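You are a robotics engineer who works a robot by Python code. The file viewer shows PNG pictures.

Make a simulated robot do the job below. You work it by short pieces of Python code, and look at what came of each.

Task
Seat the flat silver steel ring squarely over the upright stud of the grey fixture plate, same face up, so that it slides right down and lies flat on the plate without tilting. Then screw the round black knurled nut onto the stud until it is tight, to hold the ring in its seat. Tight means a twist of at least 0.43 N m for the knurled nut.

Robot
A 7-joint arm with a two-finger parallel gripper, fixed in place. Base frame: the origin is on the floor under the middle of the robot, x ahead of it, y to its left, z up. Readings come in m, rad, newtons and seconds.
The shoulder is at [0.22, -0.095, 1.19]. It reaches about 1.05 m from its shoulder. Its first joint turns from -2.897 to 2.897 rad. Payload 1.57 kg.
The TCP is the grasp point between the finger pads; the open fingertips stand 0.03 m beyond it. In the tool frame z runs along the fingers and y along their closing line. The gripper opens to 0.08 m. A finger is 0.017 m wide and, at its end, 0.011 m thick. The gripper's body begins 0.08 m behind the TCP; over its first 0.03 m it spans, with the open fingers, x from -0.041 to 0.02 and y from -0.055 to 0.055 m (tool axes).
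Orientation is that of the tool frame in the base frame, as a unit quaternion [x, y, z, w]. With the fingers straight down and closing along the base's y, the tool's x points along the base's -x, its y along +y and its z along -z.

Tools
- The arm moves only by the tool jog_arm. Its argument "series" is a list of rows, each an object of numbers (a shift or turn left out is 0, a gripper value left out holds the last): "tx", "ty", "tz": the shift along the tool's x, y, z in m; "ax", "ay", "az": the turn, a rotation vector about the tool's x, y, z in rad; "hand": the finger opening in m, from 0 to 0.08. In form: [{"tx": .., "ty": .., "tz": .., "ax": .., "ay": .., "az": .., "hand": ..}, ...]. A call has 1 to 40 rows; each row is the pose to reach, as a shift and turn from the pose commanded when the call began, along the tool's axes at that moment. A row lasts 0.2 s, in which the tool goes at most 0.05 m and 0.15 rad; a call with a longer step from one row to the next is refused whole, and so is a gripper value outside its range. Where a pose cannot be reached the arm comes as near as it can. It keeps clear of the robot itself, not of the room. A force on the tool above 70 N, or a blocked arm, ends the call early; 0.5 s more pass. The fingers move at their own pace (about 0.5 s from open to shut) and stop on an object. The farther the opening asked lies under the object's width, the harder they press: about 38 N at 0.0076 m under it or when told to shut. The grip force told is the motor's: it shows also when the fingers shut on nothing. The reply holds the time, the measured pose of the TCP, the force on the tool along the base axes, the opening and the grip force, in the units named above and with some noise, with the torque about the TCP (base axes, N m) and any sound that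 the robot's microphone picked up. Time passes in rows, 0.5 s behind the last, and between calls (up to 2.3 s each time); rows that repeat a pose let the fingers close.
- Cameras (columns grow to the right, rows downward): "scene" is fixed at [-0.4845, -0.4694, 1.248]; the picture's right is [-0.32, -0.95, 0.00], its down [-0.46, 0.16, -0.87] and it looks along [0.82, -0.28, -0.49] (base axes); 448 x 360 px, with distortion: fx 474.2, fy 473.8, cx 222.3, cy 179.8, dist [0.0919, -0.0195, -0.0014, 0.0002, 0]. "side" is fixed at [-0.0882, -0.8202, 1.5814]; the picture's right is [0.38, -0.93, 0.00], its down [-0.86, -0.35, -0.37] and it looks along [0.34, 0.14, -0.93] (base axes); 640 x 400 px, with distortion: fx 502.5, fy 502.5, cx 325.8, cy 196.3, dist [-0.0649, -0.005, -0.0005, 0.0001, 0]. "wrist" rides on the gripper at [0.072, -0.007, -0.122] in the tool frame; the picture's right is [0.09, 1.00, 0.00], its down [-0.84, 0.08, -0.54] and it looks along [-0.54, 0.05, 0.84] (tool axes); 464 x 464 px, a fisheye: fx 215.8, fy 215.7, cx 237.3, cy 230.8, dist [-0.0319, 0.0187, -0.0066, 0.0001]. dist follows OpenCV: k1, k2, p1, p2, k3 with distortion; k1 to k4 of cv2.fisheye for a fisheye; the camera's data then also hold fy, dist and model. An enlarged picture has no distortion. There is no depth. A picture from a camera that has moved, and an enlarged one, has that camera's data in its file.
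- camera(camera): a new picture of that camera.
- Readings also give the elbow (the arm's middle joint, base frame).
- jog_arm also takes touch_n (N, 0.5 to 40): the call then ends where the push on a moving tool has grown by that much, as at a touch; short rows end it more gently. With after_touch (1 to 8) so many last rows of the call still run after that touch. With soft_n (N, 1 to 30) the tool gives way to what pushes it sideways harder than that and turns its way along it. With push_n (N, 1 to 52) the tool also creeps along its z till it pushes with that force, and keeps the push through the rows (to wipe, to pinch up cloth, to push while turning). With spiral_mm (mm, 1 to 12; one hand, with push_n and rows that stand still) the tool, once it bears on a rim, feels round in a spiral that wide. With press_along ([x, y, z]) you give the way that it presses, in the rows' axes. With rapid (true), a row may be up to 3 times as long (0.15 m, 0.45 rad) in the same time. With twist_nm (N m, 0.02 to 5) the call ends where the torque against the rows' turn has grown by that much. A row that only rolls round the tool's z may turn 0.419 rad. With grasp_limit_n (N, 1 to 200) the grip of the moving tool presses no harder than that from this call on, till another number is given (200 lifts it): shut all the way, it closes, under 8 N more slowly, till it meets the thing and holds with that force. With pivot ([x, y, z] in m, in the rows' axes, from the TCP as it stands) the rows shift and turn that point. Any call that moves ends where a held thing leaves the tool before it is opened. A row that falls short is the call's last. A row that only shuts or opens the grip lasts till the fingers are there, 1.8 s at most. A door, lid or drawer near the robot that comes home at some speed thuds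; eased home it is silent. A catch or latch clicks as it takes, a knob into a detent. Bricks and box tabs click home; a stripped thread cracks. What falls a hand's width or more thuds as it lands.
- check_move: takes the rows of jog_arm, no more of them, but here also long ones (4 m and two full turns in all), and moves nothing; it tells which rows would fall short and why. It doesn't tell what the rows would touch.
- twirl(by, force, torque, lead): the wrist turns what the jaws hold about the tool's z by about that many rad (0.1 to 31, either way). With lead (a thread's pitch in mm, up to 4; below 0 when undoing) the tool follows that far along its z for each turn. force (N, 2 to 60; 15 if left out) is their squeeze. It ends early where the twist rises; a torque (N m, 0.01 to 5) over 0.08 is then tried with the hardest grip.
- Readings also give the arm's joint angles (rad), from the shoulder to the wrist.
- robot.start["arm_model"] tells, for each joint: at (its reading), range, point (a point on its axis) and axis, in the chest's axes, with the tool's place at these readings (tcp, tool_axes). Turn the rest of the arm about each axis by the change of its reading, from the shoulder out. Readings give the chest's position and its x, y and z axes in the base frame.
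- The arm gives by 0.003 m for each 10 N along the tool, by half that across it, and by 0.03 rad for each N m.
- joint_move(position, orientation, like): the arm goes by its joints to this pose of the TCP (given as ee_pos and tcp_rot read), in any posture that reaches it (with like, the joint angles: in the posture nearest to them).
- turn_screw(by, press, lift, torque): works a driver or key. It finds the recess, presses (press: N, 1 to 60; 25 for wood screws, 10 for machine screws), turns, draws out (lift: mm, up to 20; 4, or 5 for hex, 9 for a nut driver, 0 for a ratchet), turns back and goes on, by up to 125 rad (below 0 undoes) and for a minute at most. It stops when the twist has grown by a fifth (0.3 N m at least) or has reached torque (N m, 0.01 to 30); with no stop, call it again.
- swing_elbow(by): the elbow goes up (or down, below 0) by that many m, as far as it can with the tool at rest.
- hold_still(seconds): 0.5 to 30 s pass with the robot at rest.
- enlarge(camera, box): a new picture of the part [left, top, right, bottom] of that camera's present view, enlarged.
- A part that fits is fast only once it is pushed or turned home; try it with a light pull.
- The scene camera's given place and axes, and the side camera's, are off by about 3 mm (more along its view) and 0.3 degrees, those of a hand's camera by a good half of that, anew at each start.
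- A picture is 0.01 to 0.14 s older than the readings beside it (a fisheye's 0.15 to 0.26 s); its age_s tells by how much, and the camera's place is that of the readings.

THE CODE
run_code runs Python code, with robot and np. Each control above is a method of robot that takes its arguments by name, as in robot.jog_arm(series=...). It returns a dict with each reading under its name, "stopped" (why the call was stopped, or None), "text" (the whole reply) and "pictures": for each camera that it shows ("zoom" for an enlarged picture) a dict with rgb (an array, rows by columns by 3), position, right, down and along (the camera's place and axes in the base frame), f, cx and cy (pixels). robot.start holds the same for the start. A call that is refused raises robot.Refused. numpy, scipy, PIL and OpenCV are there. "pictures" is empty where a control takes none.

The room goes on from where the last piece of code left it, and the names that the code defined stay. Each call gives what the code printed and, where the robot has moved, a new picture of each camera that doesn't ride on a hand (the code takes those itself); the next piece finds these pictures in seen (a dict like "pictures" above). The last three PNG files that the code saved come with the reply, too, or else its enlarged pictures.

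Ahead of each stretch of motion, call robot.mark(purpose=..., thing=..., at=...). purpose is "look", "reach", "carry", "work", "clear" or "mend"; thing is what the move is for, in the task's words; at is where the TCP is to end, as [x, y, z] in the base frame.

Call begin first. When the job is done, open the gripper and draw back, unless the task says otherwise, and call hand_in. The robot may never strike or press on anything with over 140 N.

Request:
begin()

```text
The code runs in /workdir/runs/start0.
t: 0.0
ee_pos: [0.2691, -0.4731, 0.9985]
tcp_rot: [0.0, 1.0, 0.0, 0.001]
wrist_force: [0.1, -0.1, 0.2]
torque: [-0.02, 0.0, 0.0]
opening: 0.0802
grasp_force: 0.0
joint angles: [1.443, 0.41, 0.002, 2.382, -0.105, 0.401, -1.539]
elbow: [0.2484, -0.3049, 1.5705]
chest position: [0.2192, -0.0015, 1.1893]
chest axes: [[1.0, 0.0, -0.0006], [0.0, 1.0, 0.0014], [0.0006, -0.0014, 1.0]]
at 0 s; pictures: scene, side
```

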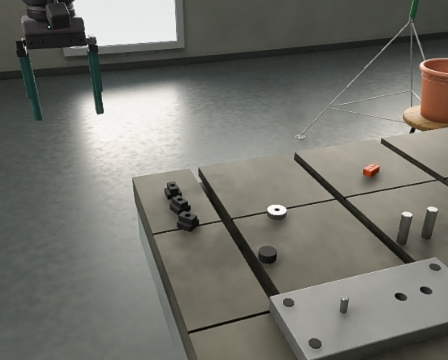

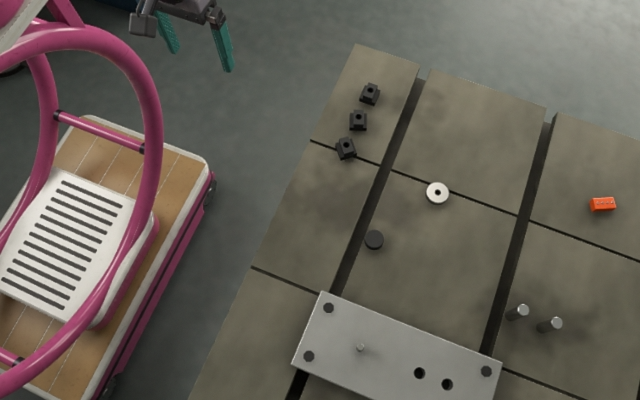

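```python
from PIL import Image
import cv2
s=robot.start
print({k:v for k,v in s.items() if k not in('pictures',)})
for k,p in s['pictures'].items(): print(k,{a:b for a,b in p.items() if a!='rgb'})
r1=robot.enlarge(camera='scene',box=[240,190,320,270])
r2=robot.enlarge(camera='side',box=[355,170,455,270])
r3=robot.enlarge(camera='scene',box=[310,270,380,340])
for r in (r1,r2,r3):
    print(r['text']); print({a:(b if a!='rgb' else b.shape) for a,b in r['pictures']['zoom'].items()})
```

```text
{'stopped': None, 'text': 't: 0.0\nee_pos: [0.2691, -0.4731, 0.9985]\ntcp_rot: [0.0, 1.0, 0.0, 0.001]\nwrist_force: [0.1, -0.1, 0.2]\ntorque: [-0.02, 0.0, 0.0]\nopening: 0.0802\ngrasp_force: 0.0\njoint angles: [1.443, 0.41, 0.002, 2.382, -0.105, 0.401, -1.539]\nelbow: [0.2484, -0.3049, 1.5705]\nchest position: [0.2192, -0.0015, 1.1893]\nchest axes: [[1.0, 0.0, -0.0006], [0.0, 1.0, 0.0014], [0.0006, -0.0014, 1.0]]', 't': 0.0, 'ee_pos': [0.2691, -0.4731, 0.9985], 'tcp_rot': [0.0, 1.0, 0.0, 0.001], 'wrist_force': [0.1, -0.1, 0.2], 'torque': [-0.02, 0.0, 0.0], 'opening': 0.0802, 'grasp_force': 0.0, 'joint angles': [1.443, 0.41, 0.002, 2.382, -0.105, 0.401, -1.539], 'elbow': [0.2484, -0.3049, 1.5705], 'chest position': [0.2192, -0.0015, 1.1893], 'chest axes': [[1.0, 0.0, -0.0006], [0.0, 1.0, 0.0014], [0.0006, -0.0014, 1.0]], 'arm_model': {'at': [1.44304, 0.41068, 0.00192, 2.38272, -0.10437, 0.40177, -1.54008], 'range': [[-2.86234, 2.86234], [-1.46608, 2.05949], [-2.56563, 2.56563], [0.03491, 2.56563], [-2.86234, 2.86234], [-2.86234, 2.86234], [-3.00197, 3.00197]], 'point': [[-0.0007, -0.0935, -0.1492], [-0.0008, -0.0933, 0.0008], [0.0058, -0.1448, 0.1204], [0.0259, -0.3017, 0.3833], [0.0364, -0.3814, 0.2814], [0.0484, -0.4704, 0.0352], [0.0484, -0.4706, -0.0348]], 'axis': [[0.0006, -0.0014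, -1.0], [0.9918, 0.1275, 0.0005], [0.0503, -0.3947, 0.9174], [0.9916, 0.1293, 0.0012], [0.0454, -0.3396, -0.9395], [0.8658, 0.0255, -0.4997], [0.0006, -0.0024, -1.0]], 'slides': [False, False, False, False, False, False, False], 'tcp': [0.0485, -0.4709, -0.1898], 'tool_axes': [[-1.0, 0.0, -0.0006], [0.0, 1.0, -0.0024], [0.0006, -0.0024, -1.0]]}}
scene {'position': array([-0.4845, -0.4694,  1.248 ]), 'right': array([-0.3225, -0.9466,  0.    ]), 'down': array([-0.4642,  0.1582, -0.8715]), 'along': array([ 0.8249, -0.2811, -0.4904]), 'f': 474.2, 'cx': 222.3, 'cy': 179.8, 'fy': 473.8, 'dist': array([ 0.0919, -0.0195, -0.0014,  0.0002,  0.    ]), 'model': 'radial', 'age_s': 0.054}
wrist {'position': array([ 0.1978, -0.4807,  1.1211]), 'right': array([-9.260e-02,  9.957e-01,  7.000e-04]), 'down': array([0.8372, 0.0775, 0.5415]), 'along': array([ 0.5391,  0.0508, -0.8407]), 'f': 215.8, 'cx': 237.3, 'cy': 230.8, 'fy': 215.7, 'dist': array([-0.0319,  0.0187, -0.0066,  0.0001]), 'model': 'fisheye', 'age_s': 0.17}
side {'position': array([-0.0882, -0.8202,  1.5814]), 'right': array([ 0.3753, -0.9269,  0.    ]), 'down': array([-0.8615, -0.3488, -0.3689]), 'along': array([ 0.342 ,  0.1385, -0.9295]), 'f': 502.5, 'cx': 325.8, 'cy': 196.3, 'fy': 502.5, 'dist': array([-0.0649, -0.005 , -0.0005,  0.0001,  0.    ]), 'model': 'radial', 'age_s': 0.044}
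4.49 times; it has an f, cx and cy of its own
{'position': array([-0.4845, -0.4694,  1.248 ]), 'right': array([-0.3225, -0.9466,  0.    ]), 'down': array([-0.4642,  0.1582, -0.8715]), 'along': array([ 0.8249, -0.2811, -0.4904]), 'f': 2127.3, 'cx': -34.0, 'cy': -45.8, 'age_s': 0.054, 'rgb': (358, 448, 3)}
3.95 times; it has an f, cx and cy of its own
{'position': array([-0.0882, -0.8202,  1.5814]), 'right': array([ 0.3753, -0.9269,  0.    ]), 'down': array([-0.8615, -0.3488, -0.3689]), 'along': array([ 0.342 ,  0.1385, -0.9295]), 'f': 1982.9, 'cx': 5.8, 'cy': 104.0, 'age_s': 0.044, 'rgb': (397, 640, 3)}
5.18 times; it has an f, cx and cy of its own
{'position': array([-0.4845, -0.4694,  1.248 ]), 'right': array([-0.3225, -0.9466,  0.    ]), 'down': array([-0.4642,  0.1582, -0.8715]), 'along': array([ 0.8249, -0.2811, -0.4904]), 'f': 2454.7, 'cx': -403.5, 'cy': -462.2, 'age_s': 0.054, 'rgb': (358, 448, 3)}
at 0 s; pictures: 002_zoom.png, 003_zoom.png, 004_zoom.png
```

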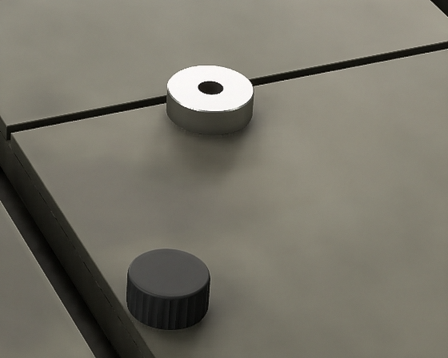

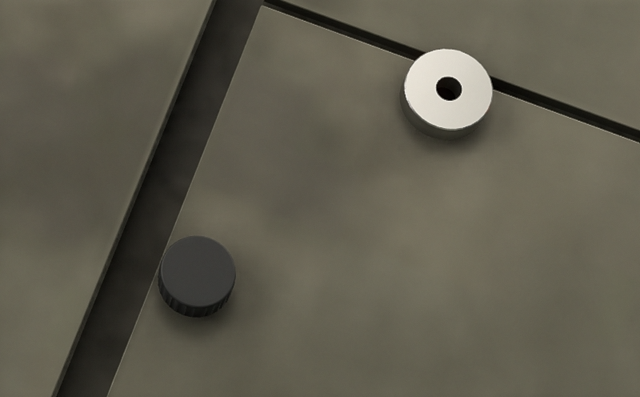

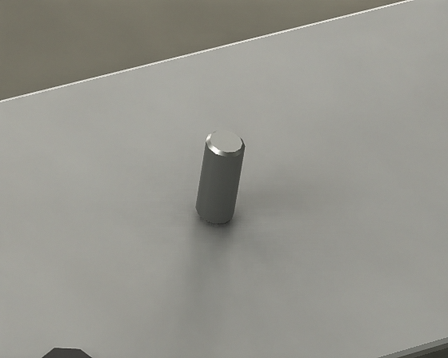

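```python
def save(p,name,scale=1):
    im=Image.fromarray(p['rgb'])
    if scale!=1: im=im.resize((int(im.width*scale),int(im.height*scale)),Image.LANCZOS)
    im.save(name)
def zoom(cam,box):
    return robot.enlarge(camera=cam,box=[int(b) for b in box])['pictures']['zoom']
Z={}
Z['sc_ring']=zoom('scene',[246,182,306,242])
Z['sc_nut']=zoom('scene',[238,225,298,285])
Z['sc_stud']=zoom('scene',[314,275,374,335])
Z['sd_ring']=zoom('side',[404,160,470,226])
Z['sd_nut']=zoom('side',[341,207,407,273])
Z['sd_stud']=zoom('side',[327,315,393,381])
w=robot.camera(camera='wrist')['pictures']['wrist']
save(w,'w.png',2)
save(Z['sd_stud'],'a.png',2)
save(Z['sc_stud'],'b.png',2)
for k,p in Z.items(): print(k,p['f'],p['cx'],p['cy'],p['rgb'].shape)
```

```text
sc_ring 2831.6 -96.0 -13.0 (358, 448, 3)
sc_nut 2843.0 -49.2 -270.6 (358, 448, 3)
sc_stud 2862.2 -502.1 -568.9 (358, 448, 3)
sd_ring 3000.2 -347.1 218.0 (397, 640, 3)
sd_nut 3008.1 30.6 -64.0 (397, 640, 3)
sd_stud 2953.9 116.6 -700.9 (397, 640, 3)
at 0 s; pictures: w.png, a.png, b.png
```

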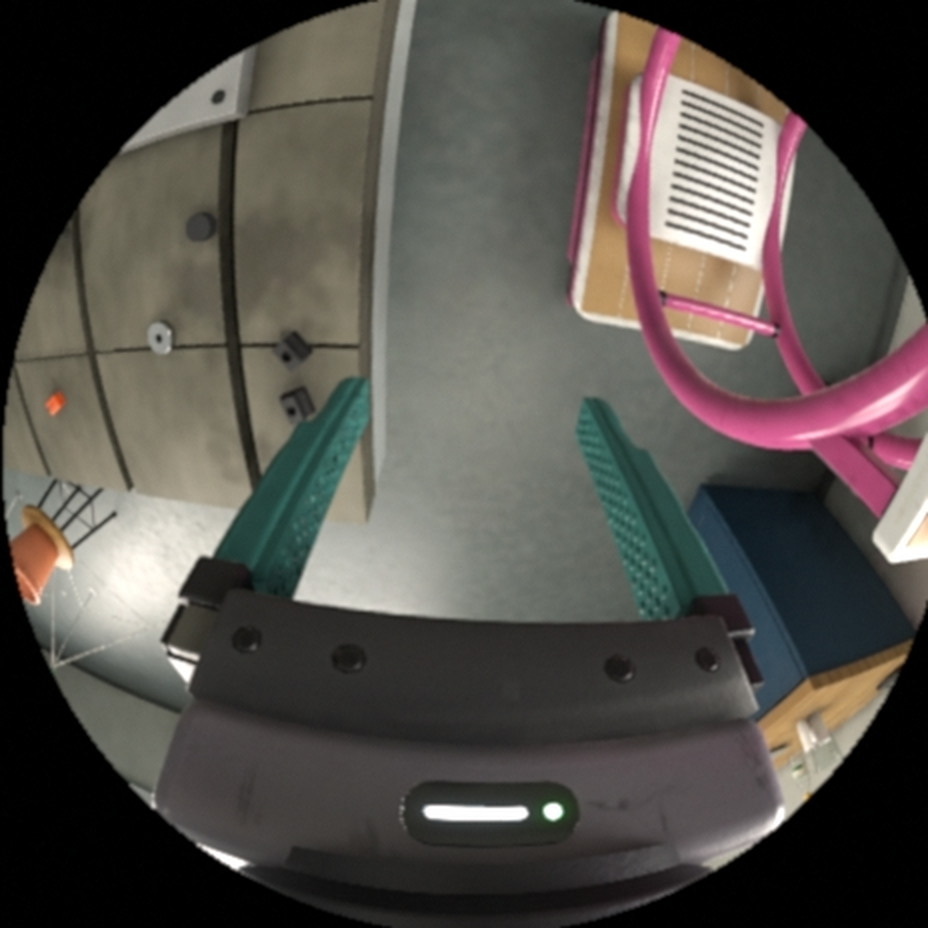

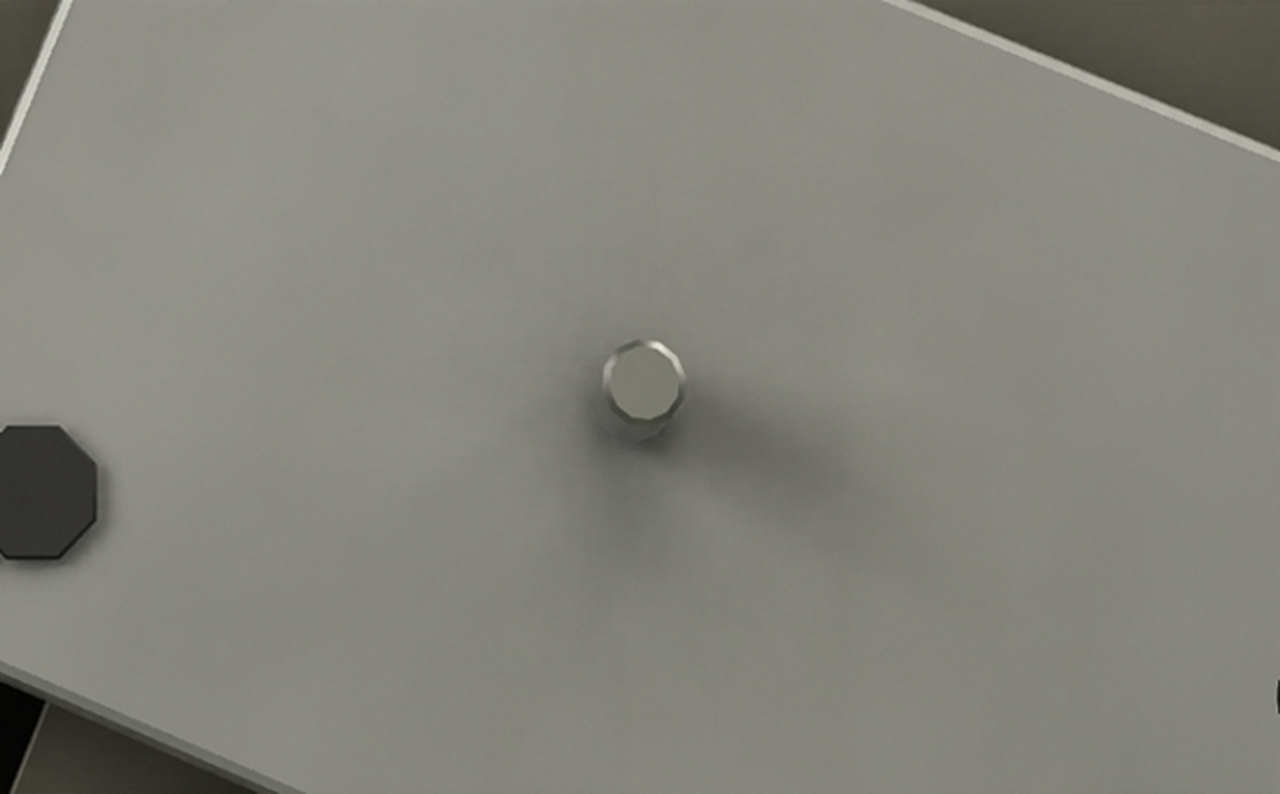

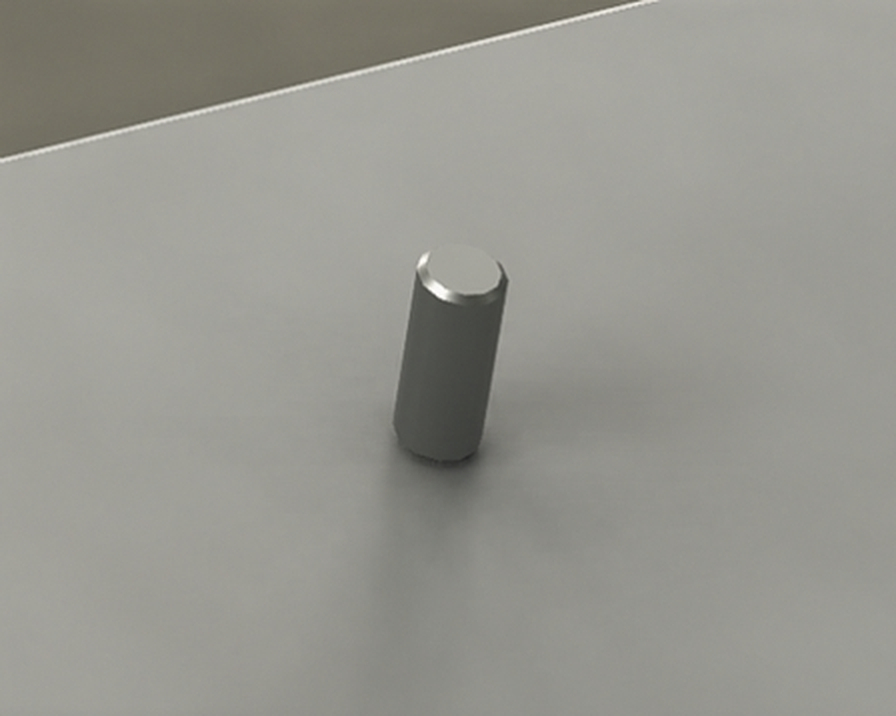

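```python
def cat(ps,name,scale=2):
    h=max(p['rgb'].shape[0] for p in ps)
    ims=[np.pad(p['rgb'],((0,h-p['rgb'].shape[0]),(0,0),(0,0))) for p in ps]
    save({'rgb':np.hstack(ims)},name,scale)
cat([Z['sc_ring'],Z['sc_nut']],'a.png')
save(Z['sd_ring'],'b.png',2)
save(Z['sd_nut'],'c.png',2)
```

```text
at 0 s; pictures: a.png, b.png, c.png
```

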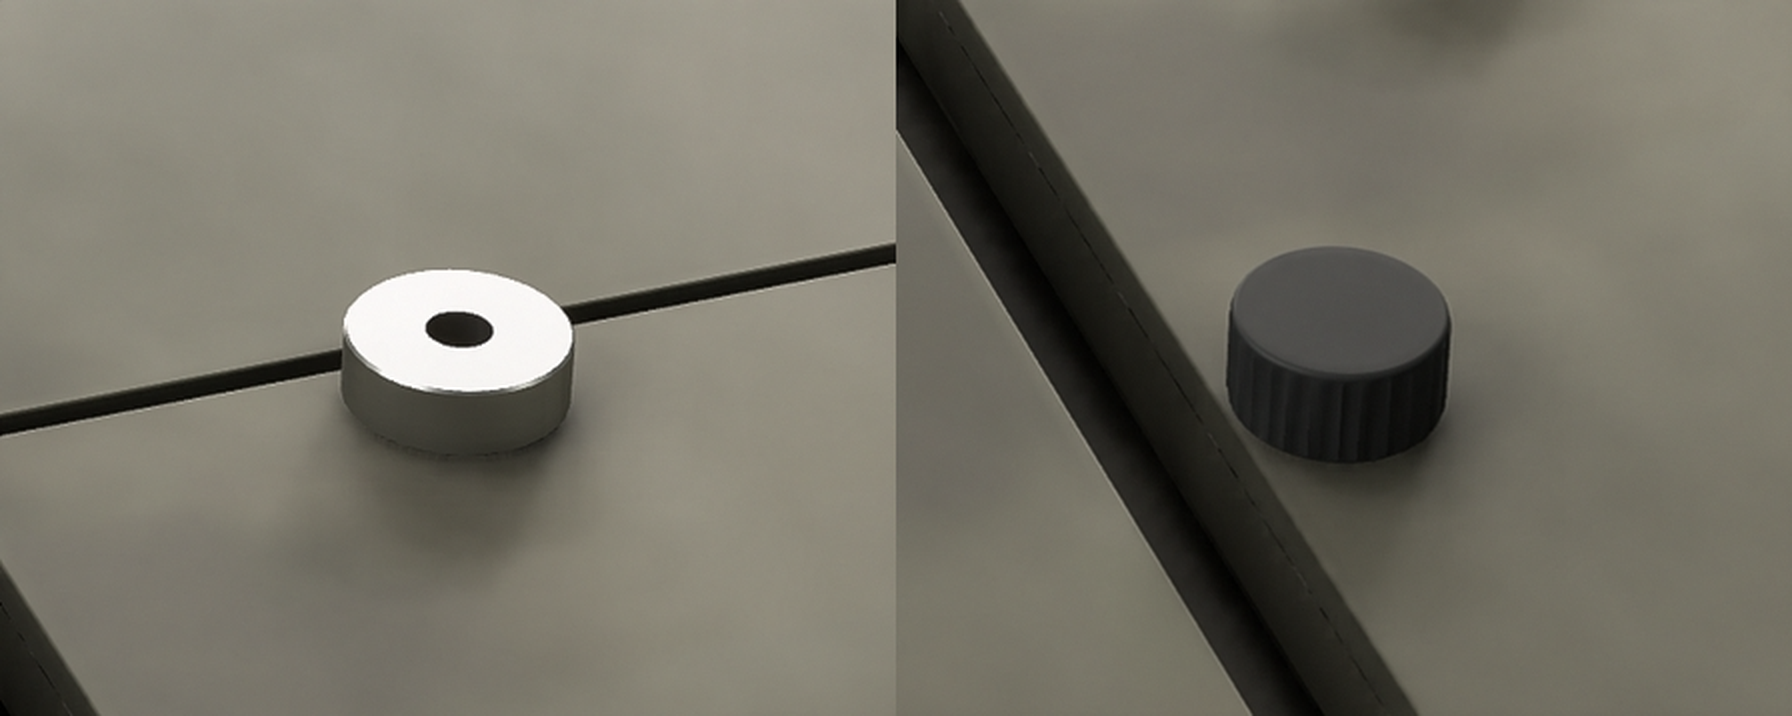

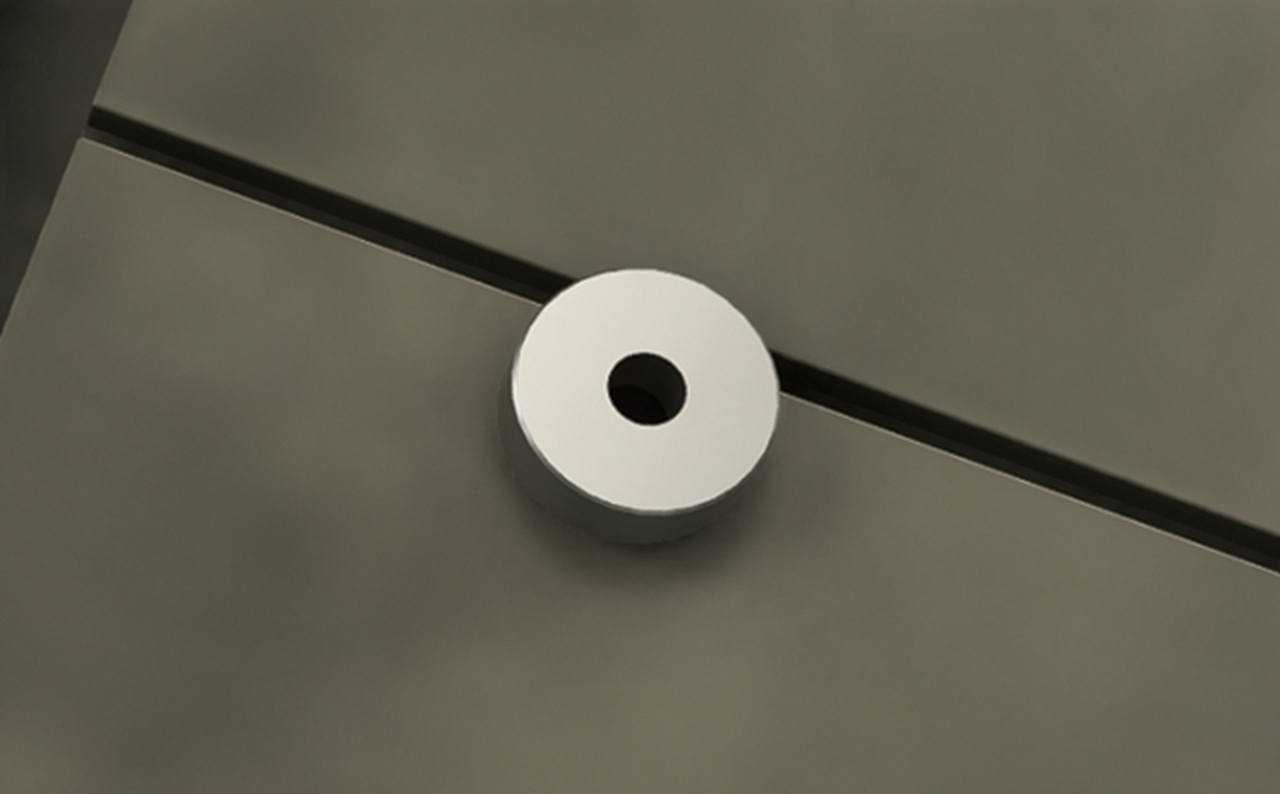

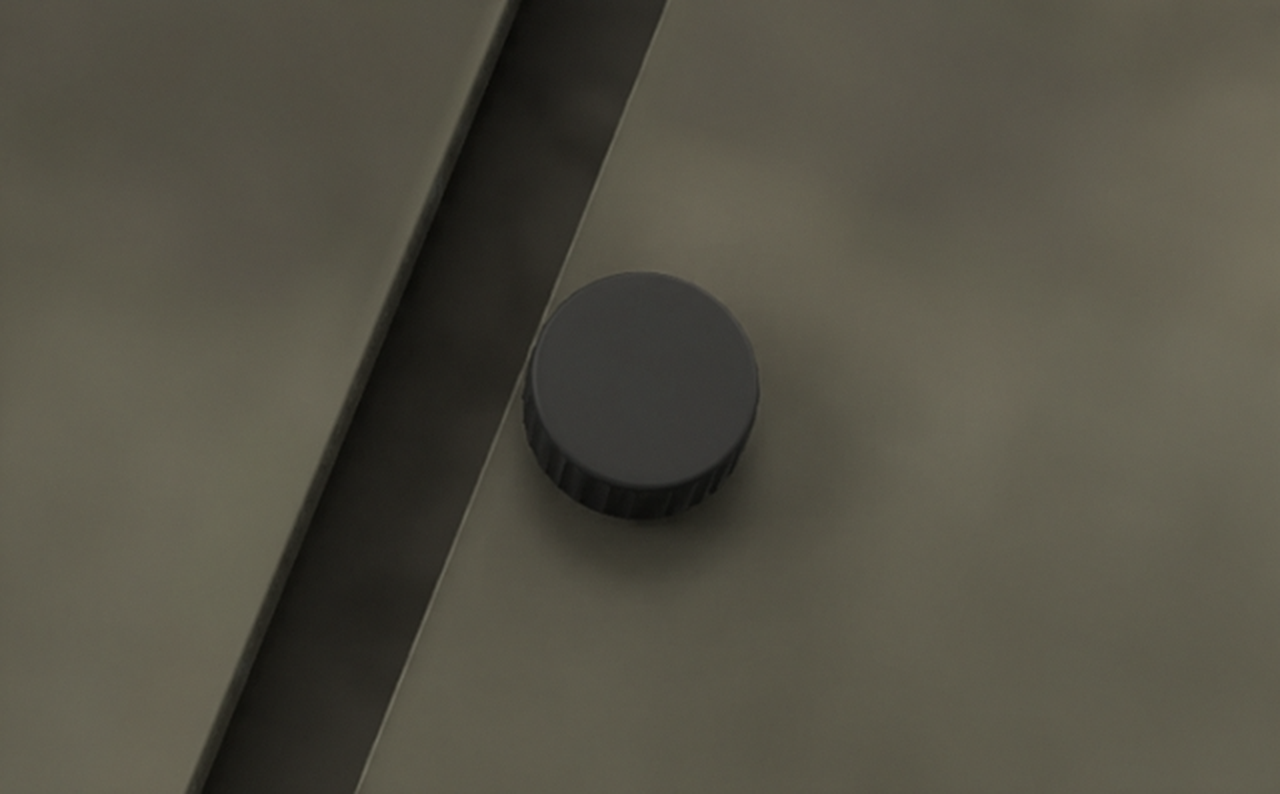

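```python
from scipy.spatial.transform import Rotation as Rot
np.set_printoptions(precision=4,suppress=True)
def ray(p,u,v):
    if p.get('model')=='fisheye':
        K=np.array([[p['f'],0,p['cx']],[0,p['fy'],p['cy']],[0,0,1]])
        x,y=cv2.fisheye.undistortPoints(np.array([[[u,v]]],float),K,np.array(p['dist'],float))[0,0]
    elif p.get('model')=='radial':
        K=np.array([[p['f'],0,p['cx']],[0,p['fy'],p['cy']],[0,0,1]])
        x,y=cv2.undistortPoints(np.array([[[u,v]]],float),K,np.array(p['dist'],float))[0,0]
    else:
        x=(u-p['cx'])/p['f']; y=(v-p['cy'])/p['f']
    d=np.array(p['right'])*x+np.array(p['down'])*y+np.array(p['along'])
    return np.array(p['position']),d/np.linalg.norm(d)
def proj(p,X):
    X=np.atleast_2d(X)-p['position']
    c=np.stack([X@p['right'],X@p['down'],X@p['along']],1)
    if p.get('model')=='fisheye':
        K=np.array([[p['f'],0,p['cx']],[0,p['fy'],p['cy']],[0,0,1]])
        return cv2.fisheye.projectPoints(c[:,None,:],np.zeros(3),np.zeros(3),K,np.array(p['dist'],float))[0][:,0]
    if p.get('model')=='radial':
        K=np.array([[p['f'],0,p['cx']],[0,p['fy'],p['cy']],[0,0,1]])
        return cv2.projectPoints(c,np.zeros(3),np.zeros(3),K,np.array(p['dist'],float))[0][:,0]
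    return np.stack([p['cx']+p['f']*c[:,0]/c[:,2],p['cy']+p['f']*c[:,1]/c[:,2]],1)
def tri(rays):
    A=np.zeros((3,3));b=np.zeros(3)
    for o,d in rays:
        M=np.eye(3)-np.outer(d,d);A+=M;b+=M@o
    X=np.linalg.solve(A,b)
    return X,[np.linalg.norm(np.cross(X-o,d)) for o,d in rays]
def onz(r,z):
    o,d=r; return o+d*(z-o[2])/d[2]
h=lambda u,v:((u+.5)/2-.5,(v+.5)/2-.5)
ring,e=tri([ray(Z['sc_ring'],*h(459,329)),ray(Z['sd_ring'],*h(647,388.5))]);print('ring',ring,e)
nut,e=tri([ray(Z['sc_nut'],*h(1340-896,311)),ray(Z['sd_nut'],*h(646,379))]);print('nut',nut,e)
stud,e=tri([ray(Z['sc_stud'],*h(463,269)),ray(Z['sd_stud'],*h(645,381))]);print('stud',stud,e)
def rad(p,c,pts): return [np.linalg.norm(onz(ray(p,*h(*q)),c[2])-onz(ray(p,*h(*pts[0])),c[2])) for q in pts[1:]]
print(rad(Z['sd_ring'],ring,[(647,388.5),(513,385),(779,395),(645,269),(650,513),(608,388),(687,390)]))
print(rad(Z['sd_nut'],nut,[(646,379),(531,380),(760,385),(645,271),(647,490)]))
print(rad(Z['sd_stud'],stud,[(645,381),(603,381),(687,382)]))
for nm,c,k in (('ring',ring,'sc_ring'),('nut',nut,'sc_nut'),('stud',stud,'sc_stud')):
    print(nm,(proj(Z[k],c-[0,0,.01])-proj(Z[k],c))*2)
print(proj(w,[ring,nut,stud])*2)
```

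```text
ring [ 0.3467 -0.886   0.6508] [np.float64(0.000389013653138838), np.float64(0.0003890136531388647)]
nut [ 0.207  -0.8015  0.6552] [np.float64(0.0003472612485299351), np.float64(0.0003472612485299863)]
stud [ 0.0036 -0.8464  0.7004] [np.float64(0.0003032462311542766), np.float64(0.0003032462311542188)]
[np.float64(0.022390448245440883), np.float64(0.022018712812410503), np.float64(0.02180886738535232), np.float64(0.02234688266635648), np.float64(0.006521075637341617), np.float64(0.006677554026768219)]
[np.float64(0.0184361385394052), np.float64(0.01825490902801755), np.float64(0.018151617044533646), np.float64(0.018396974757831152)]
[np.float64(0.0060177041821271576), np.float64(0.006015381975200972)]
ring [[-2.909  43.2659]]
nut [[-2.782  47.2963]]
stud [[-9.2136 54.9683]]
[[165.9949 342.3818]
 [203.4288 233.7955]
 [160.844   82.5794]]
at 0 s; pictures: none, as the robot has not moved
```

```python
Z['w0_ring']=zoom('wrist',[41,130,119,208])
Z['w0_nut']=zoom('wrist',[61,74,139,152])
Z['w0_bolt']=zoom('wrist',[70,15,148,93])
Z['w0_t']=zoom('wrist',[115,150,193,228])
cat([Z['w0_ring'],Z['w0_nut']],'a.png')
cat([Z['w0_bolt'],Z['w0_t']],'b.png')
for k,p in Z.items():
    if k[0]=='w': print(k,{a:(b if a!='rgb' else b.shape) for a,b in p.items()})
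```

```text
w0_ring {'position': array([ 0.1978, -0.4807,  1.1211]), 'right': array([-0.0926,  0.9957,  0.0007]), 'down': array([0.8372, 0.0775, 0.5415]), 'along': array([ 0.5391,  0.0508, -0.8407]), 'f': 509.1, 'cx': 779.4, 'cy': 462.6, 'age_s': 0.17, 'rgb': (464, 464, 3)}
w0_nut {'position': array([ 0.1978, -0.4807,  1.1211]), 'right': array([-0.0926,  0.9957,  0.0007]), 'down': array([0.8372, 0.0775, 0.5415]), 'along': array([ 0.5391,  0.0508, -0.8407]), 'f': 454.4, 'cx': 700.8, 'cy': 638.7, 'age_s': 0.17, 'rgb': (464, 464, 3)}
w0_bolt {'position': array([ 0.1978, -0.4807,  1.1211]), 'right': array([-0.0926,  0.9957,  0.0007]), 'down': array([0.8372, 0.0775, 0.5415]), 'along': array([ 0.5391,  0.0508, -0.8407]), 'f': 287.3, 'cx': 615.9, 'cy': 615.9, 'age_s': 0.17, 'rgb': (464, 464, 3)}
w0_t {'position': array([ 0.1978, -0.4807,  1.1211]), 'right': array([-0.0926,  0.9957,  0.0007]), 'down': array([0.8372, 0.0775, 0.5415]), 'along': array([ 0.5391,  0.0508, -0.8407]), 'f': 974.1, 'cx': 666.7, 'cy': 458.7, 'age_s': 0.17, 'rgb': (464, 464, 3)}
at 0 s; pictures: a.png, b.png
```

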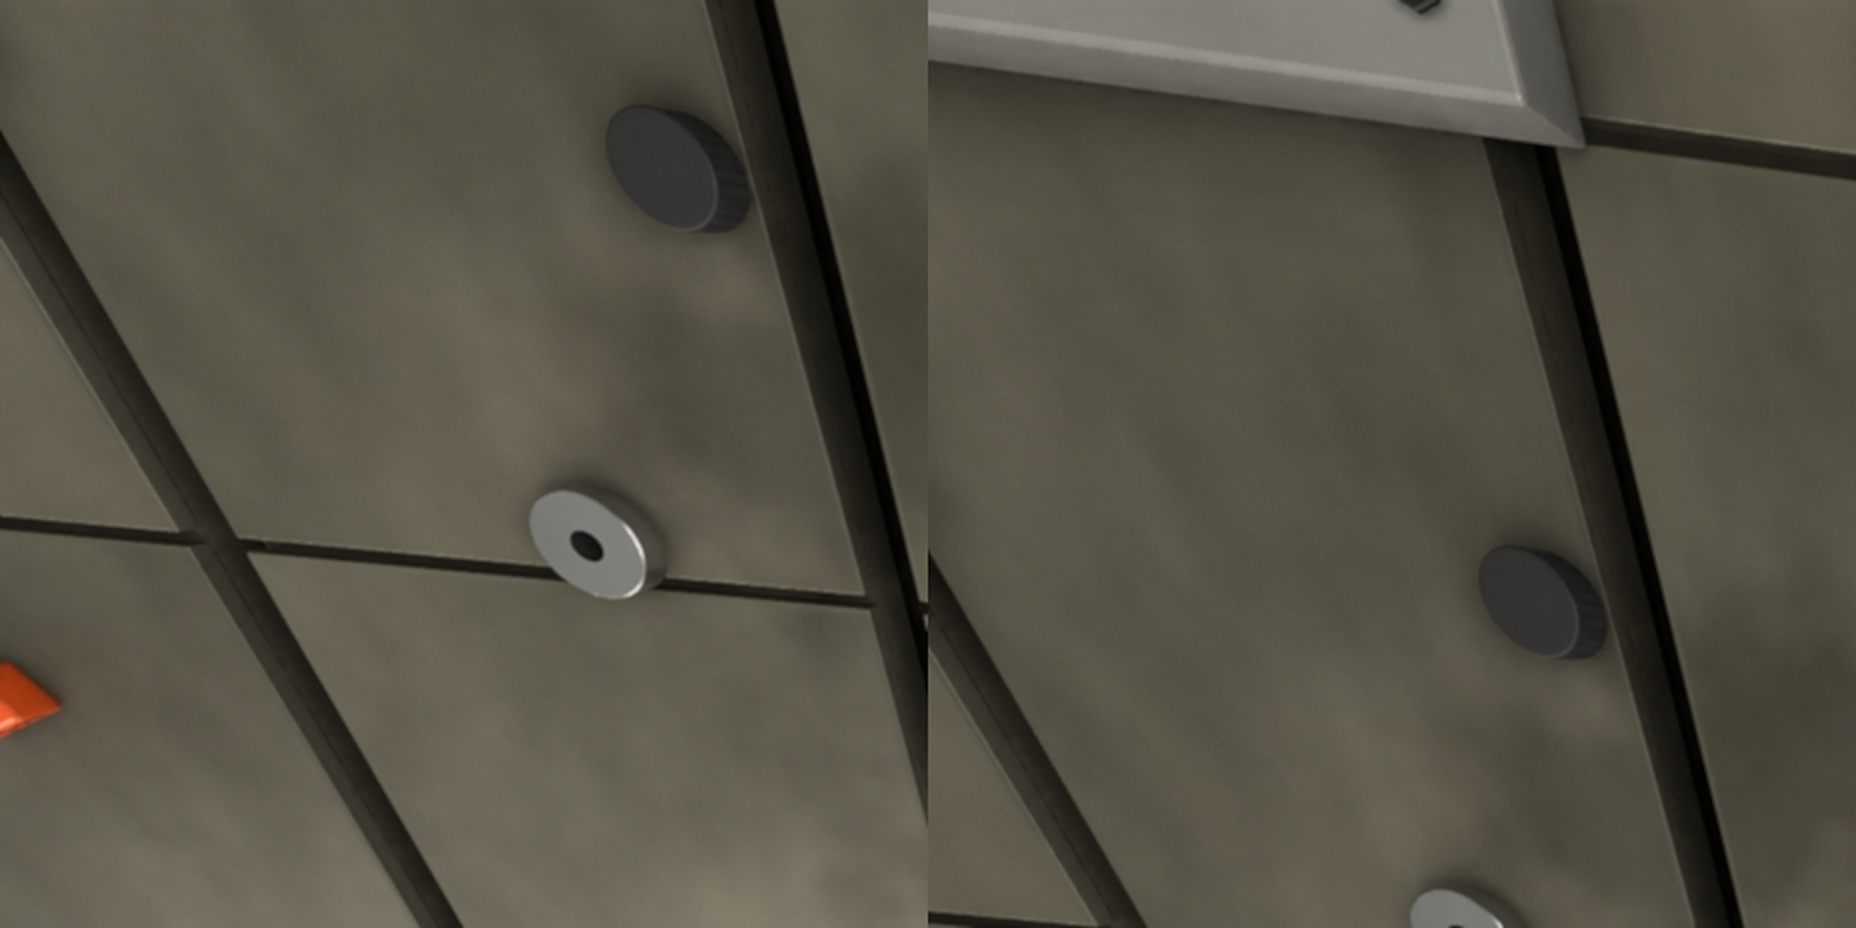

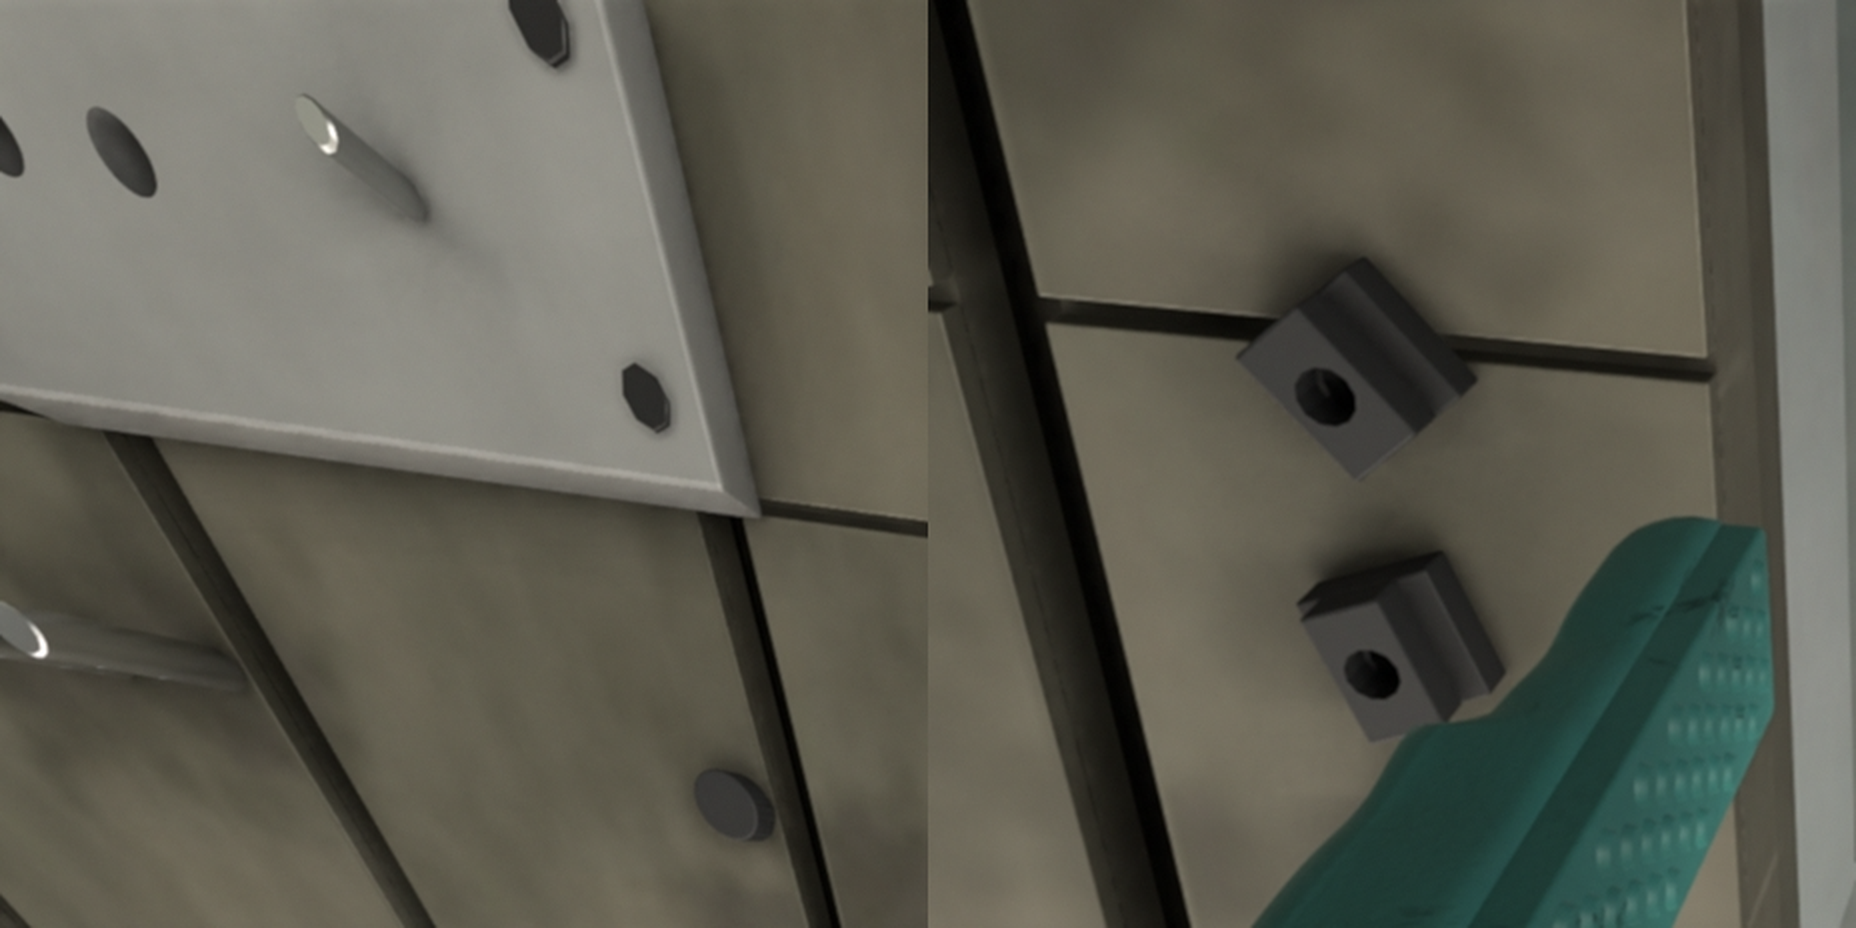

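```python
Z['sc_t']=zoom('scene',[150,175,210,235])
Z['sd_t']=zoom('side',[320,85,395,160])
Z['sc_pl']=zoom('scene',[275,255,445,355])
Z['sd_pl']=zoom('side',[295,290,500,398])
cat([Z['sc_t'],Z['sc_pl']],'a.png')
save(Z['sd_t'],'b.png',2);save(Z['sd_pl'],'c.png',2)
```

```text
at 0 s; pictures: a.png, b.png, c.png
```

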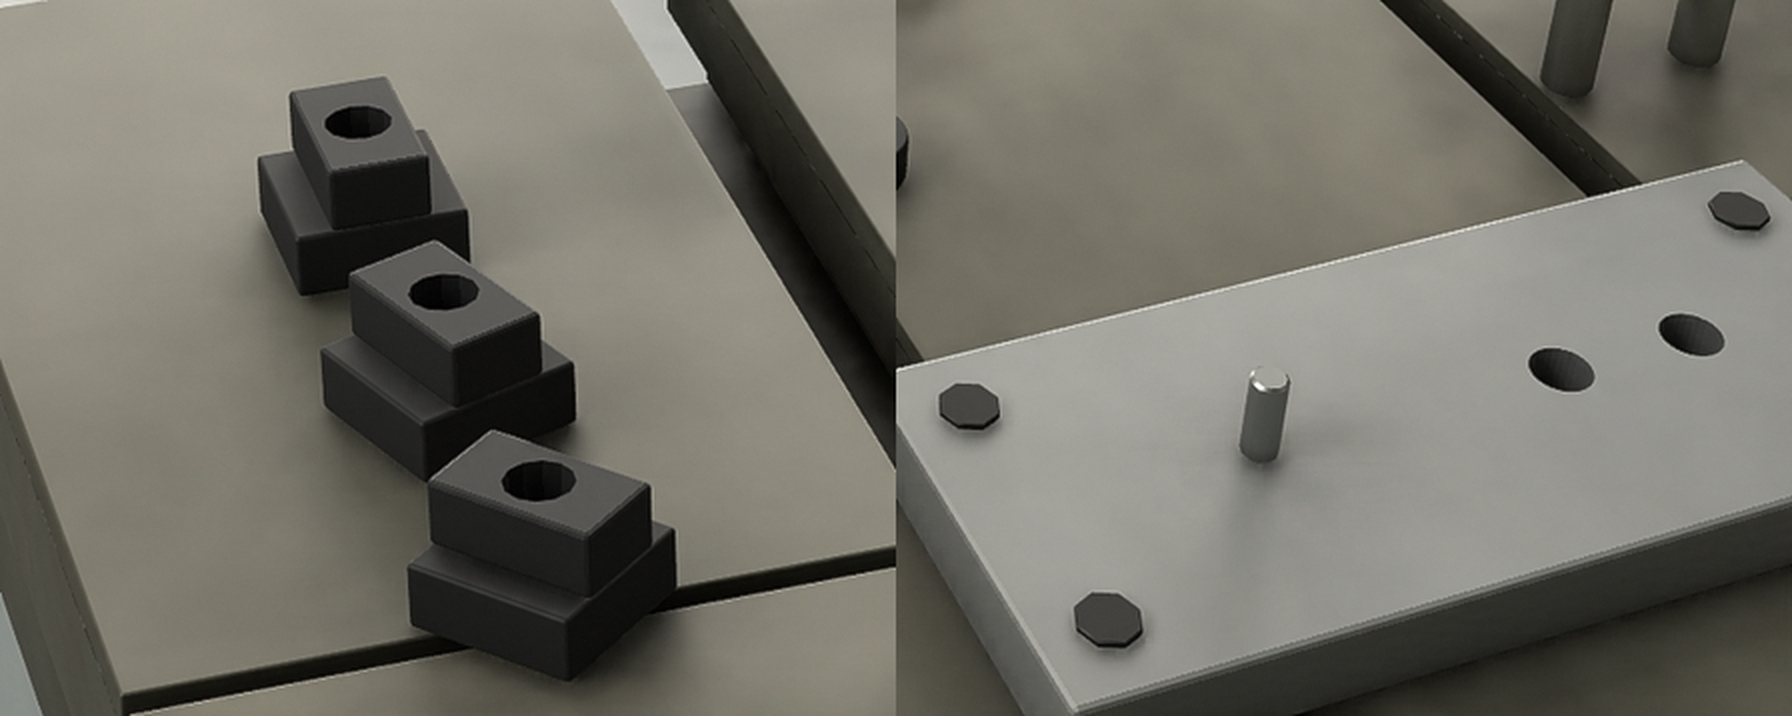

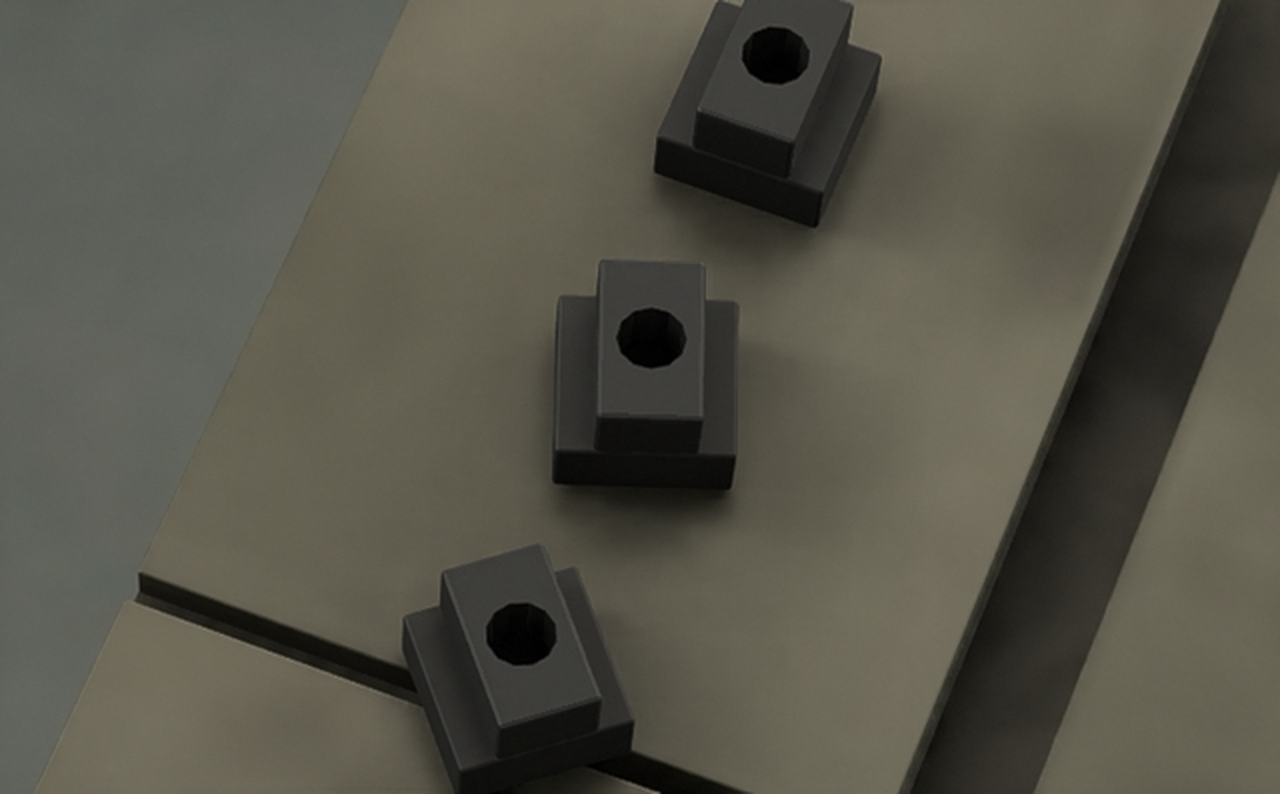

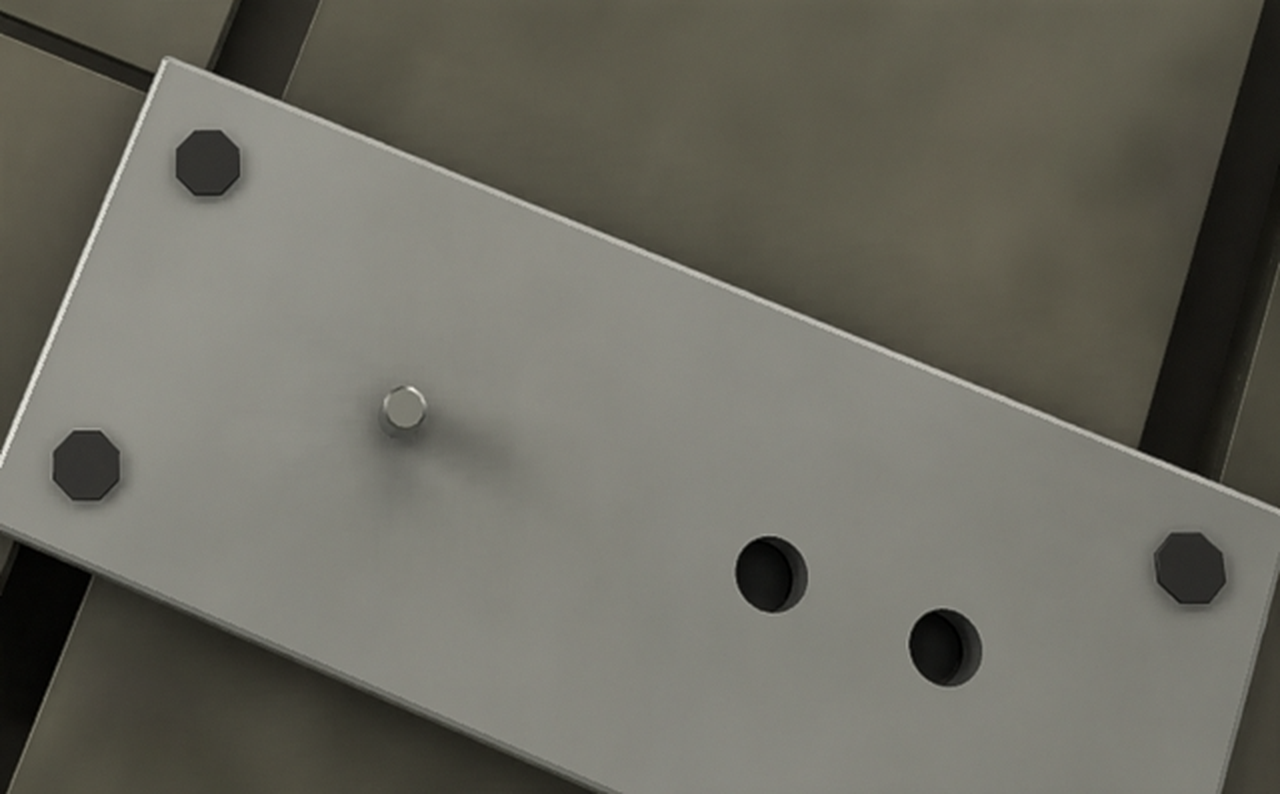

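```python
from scipy.optimize import least_squares
OBS=[] # (point, cam, shot, picture, u, v, sigma px)
def add(pt,k,u,v,sg=0.6,off=0):
    cam={'sc':'scene','sd':'side'}.get(k[:2],'wrist')
    shot=k.split('_')[0] if cam=='wrist' else None
    OBS.append((pt,cam,shot,Z[k],*h(u-off,v),sg))
add('ring','sc_ring',459,329);add('ring','sd_ring',647,388.5);add('ring','w0_ring',587,545.5)
add('nut','sc_nut',1340,311,1,896);add('nut','sd_nut',646,379,1);add('nut','w0_ring',661,167,1)
add('stud','sc_stud',463,269);add('stud','sd_stud',645,381);add('stud','w0_bolt',314,121,1.5)
add('t1','sc_t',538,481);add('t1','sd_t',521,634);add('t1','w0_t',1325,396.5,.6,928)
add('t2','sc_t',444,291.5);add('t2','sd_t',651,338);add('t2','w0_t',1371.5,674,.6,928)
add('t3','sc_t',358,121.5);add('t3','sd_t',775.5,55)
add('b1','sc_pl',969,405,.6,896);add('b1','sd_pl',208,162);add('b1','w0_bolt',644,396,1)
add('b2','sc_pl',1108,618,.6,896);add('b2','sd_pl',86,465)
add('b3','sc_pl',1739.5,210,.6,896);add('b3','sd_pl',1190.5,567.5)
add('h1','sc_pl',1561.5,369.5,.6,896);add('h1','sd_pl',771.5,574);add('h1','w0_bolt',122,152,1)
add('h2','sc_pl',1691.5,334,.6,896);add('h2','sd_pl',945.5,647.5)
LEVEL=[('t1','t2'),('t2','t3'),('b1','b2'),('b1','b3'),('h1','h2')]
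def corr(p,c,c2=None):
    q=dict(p);R=np.stack([p['right'],p['down'],p['along']],1)
    if c2 is not None: c=c+c2
    q['position']=p['position']+R@c[:3]
    R=R@Rot.from_rotvec(c[3:]).as_matrix()
    q['right'],q['down'],q['along']=R.T
    return q
PRI=[] # (point, xyz, sigma xyz)
def bundle(verbose=True):
    pts=sorted({o[0] for o in OBS});shots=sorted({o[2] for o in OBS if o[2]})
    cams=['scene','side','wrist']+shots
    def init(n):
        rs=[ray(o[3],o[4],o[5]) for o in OBS if o[0]==n]
        pr=[p for p in PRI if p[0]==n]
        return tri(rs)[0] if len(rs)>1 else np.array(pr[0][1])
    x0=np.concatenate([np.zeros(6*len(cams))]+[init(n) for n in pts])
    sg={'scene':[.002,.002,.004,.0035,.0035,.0035],'side':[.002,.002,.004,.0035,.0035,.0035],'wrist':[.0012,.0012,.002,.002,.002,.002]}
    def un(x):
        C={c:x[6*i:6*i+6] for i,c in enumerate(cams)}
        P={n:x[6*len(cams)+3*i:6*len(cams)+3*i+3] for i,n in enumerate(pts)}
        return C,P
    def res(x):
        C,P=un(x);r=[]
        for n,cam,shot,p,u,v,s_ in OBS:
            r+=list((proj(corr(p,C[cam],C.get(shot)),P[n])[0]-[u,v])/s_)
        for c in cams: r+=list(C[c]/np.array(sg.get(c,[.0004]*3+[.0015]*3)))
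        for a,b in LEVEL: r.append((P[a][2]-P[b][2])/.0004)
        for n,X,s_ in PRI: r+=list((P[n]-X)/np.array(s_))
        return np.array(r)
    so=least_squares(res,x0,x_scale=.001)
    C,P=un(so.x);Cs,Ps=un(np.sqrt(np.diag(np.linalg.inv(so.jac.T@so.jac))))
    if verbose:
        print('chi2',2*so.cost,'dof',len(so.fun)-len(x0))
        for c in cams: print(c,C[c])
        for n in pts: print(n,P[n],Ps[n])
        print([(o[0],o[1],o[2],so.fun[2*i:2*i+2].round(1)) for i,o in enumerate(OBS) if abs(so.fun[2*i:2*i+2]).max()>1.5])
    return C,P
C,P=bundle()
```

```text
chi2 11.262395340651613 dof 30
scene [ 0.0016 -0.0021 -0.0009  0.0056  0.0011  0.0022]
side [-0.0014  0.0004 -0.001  -0.0014 -0.0027  0.0008]
wrist [ 0.0002 -0.0002  0.0021  0.0002 -0.0002 -0.0001]
w0 [ 0.     -0.      0.0001  0.0001 -0.0001 -0.0001]
b1 [ 0.0436 -0.7677  0.6861] [0.0016 0.0017 0.003 ]
b2 [-0.0461 -0.7675  0.6861] [0.0017 0.0017 0.003 ]
b3 [ 0.0428 -1.0586  0.6861] [0.0018 0.0029 0.003 ]
h1 [-0.0016 -0.953   0.6842] [0.0017 0.0024 0.0031]
h2 [-0.0018 -1.0028  0.6843] [0.0018 0.0027 0.0031]
nut [ 0.1981 -0.7991  0.6716] [0.0018 0.0019 0.0032]
ring [ 0.3347 -0.8821  0.6684] [0.0023 0.0023 0.0034]
stud [-0.0013 -0.8435  0.7137] [0.0016 0.002  0.0028]
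t1 [ 0.3581 -0.6796  0.6818] [0.0023 0.0017 0.0034]
t2 [ 0.428  -0.6798  0.6818] [0.0026 0.0017 0.0035]
t3 [ 0.4979 -0.6799  0.6818] [0.003  0.0018 0.0035]
[]
at 0 s; pictures: none, as the robot has not moved
```

```python
R0=Rot.from_quat([0,1,0,0])
cmd={'p':np.array(s['ee_pos']),'R':Rot.from_quat(s['tcp_rot'])}
def row(p,R=None,hand=None):
    R=cmd['R'] if R is None else R
    t=cmd['R'].inv().apply(np.array(p)-cmd['p']);a=(cmd['R'].inv()*R).as_rotvec()
    d=dict(zip(['tx','ty','tz','ax','ay','az'],map(float,np.r_[t,a])))
    if hand is not None:d['hand']=float(hand)
    return d
print(robot.check_move(series=[row([.335,-.882,.74]),row([.335,-.882,.68]),row([.335,-.882,.78]),row([-.001,-.8435,.78]),row([-.001,-.8435,.71]),row([-.001,-.8435,.78]),row([.198,-.799,.75]),row([.198,-.799,.68])])['text'])
Z['sc_f']=zoom('scene',[5,35,125,131]);Z['sd_f']=zoom('side',[140,0,260,80]);Z['w0_f']=zoom('wrist',[140,130,340,330])
save(Z['sc_f'],'a.png',2);save(Z['sd_f'],'b.png',2);save(Z['w0_f'],'c.png',2)
```

```text
would fall short: row 2, 3 (row 2: the arm is stretched; short by 0.058 m and 0.0 rad; another posture of the arm reaches the last pose)
at 0 s; pictures: scene, side, a.png, b.png, c.png
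```

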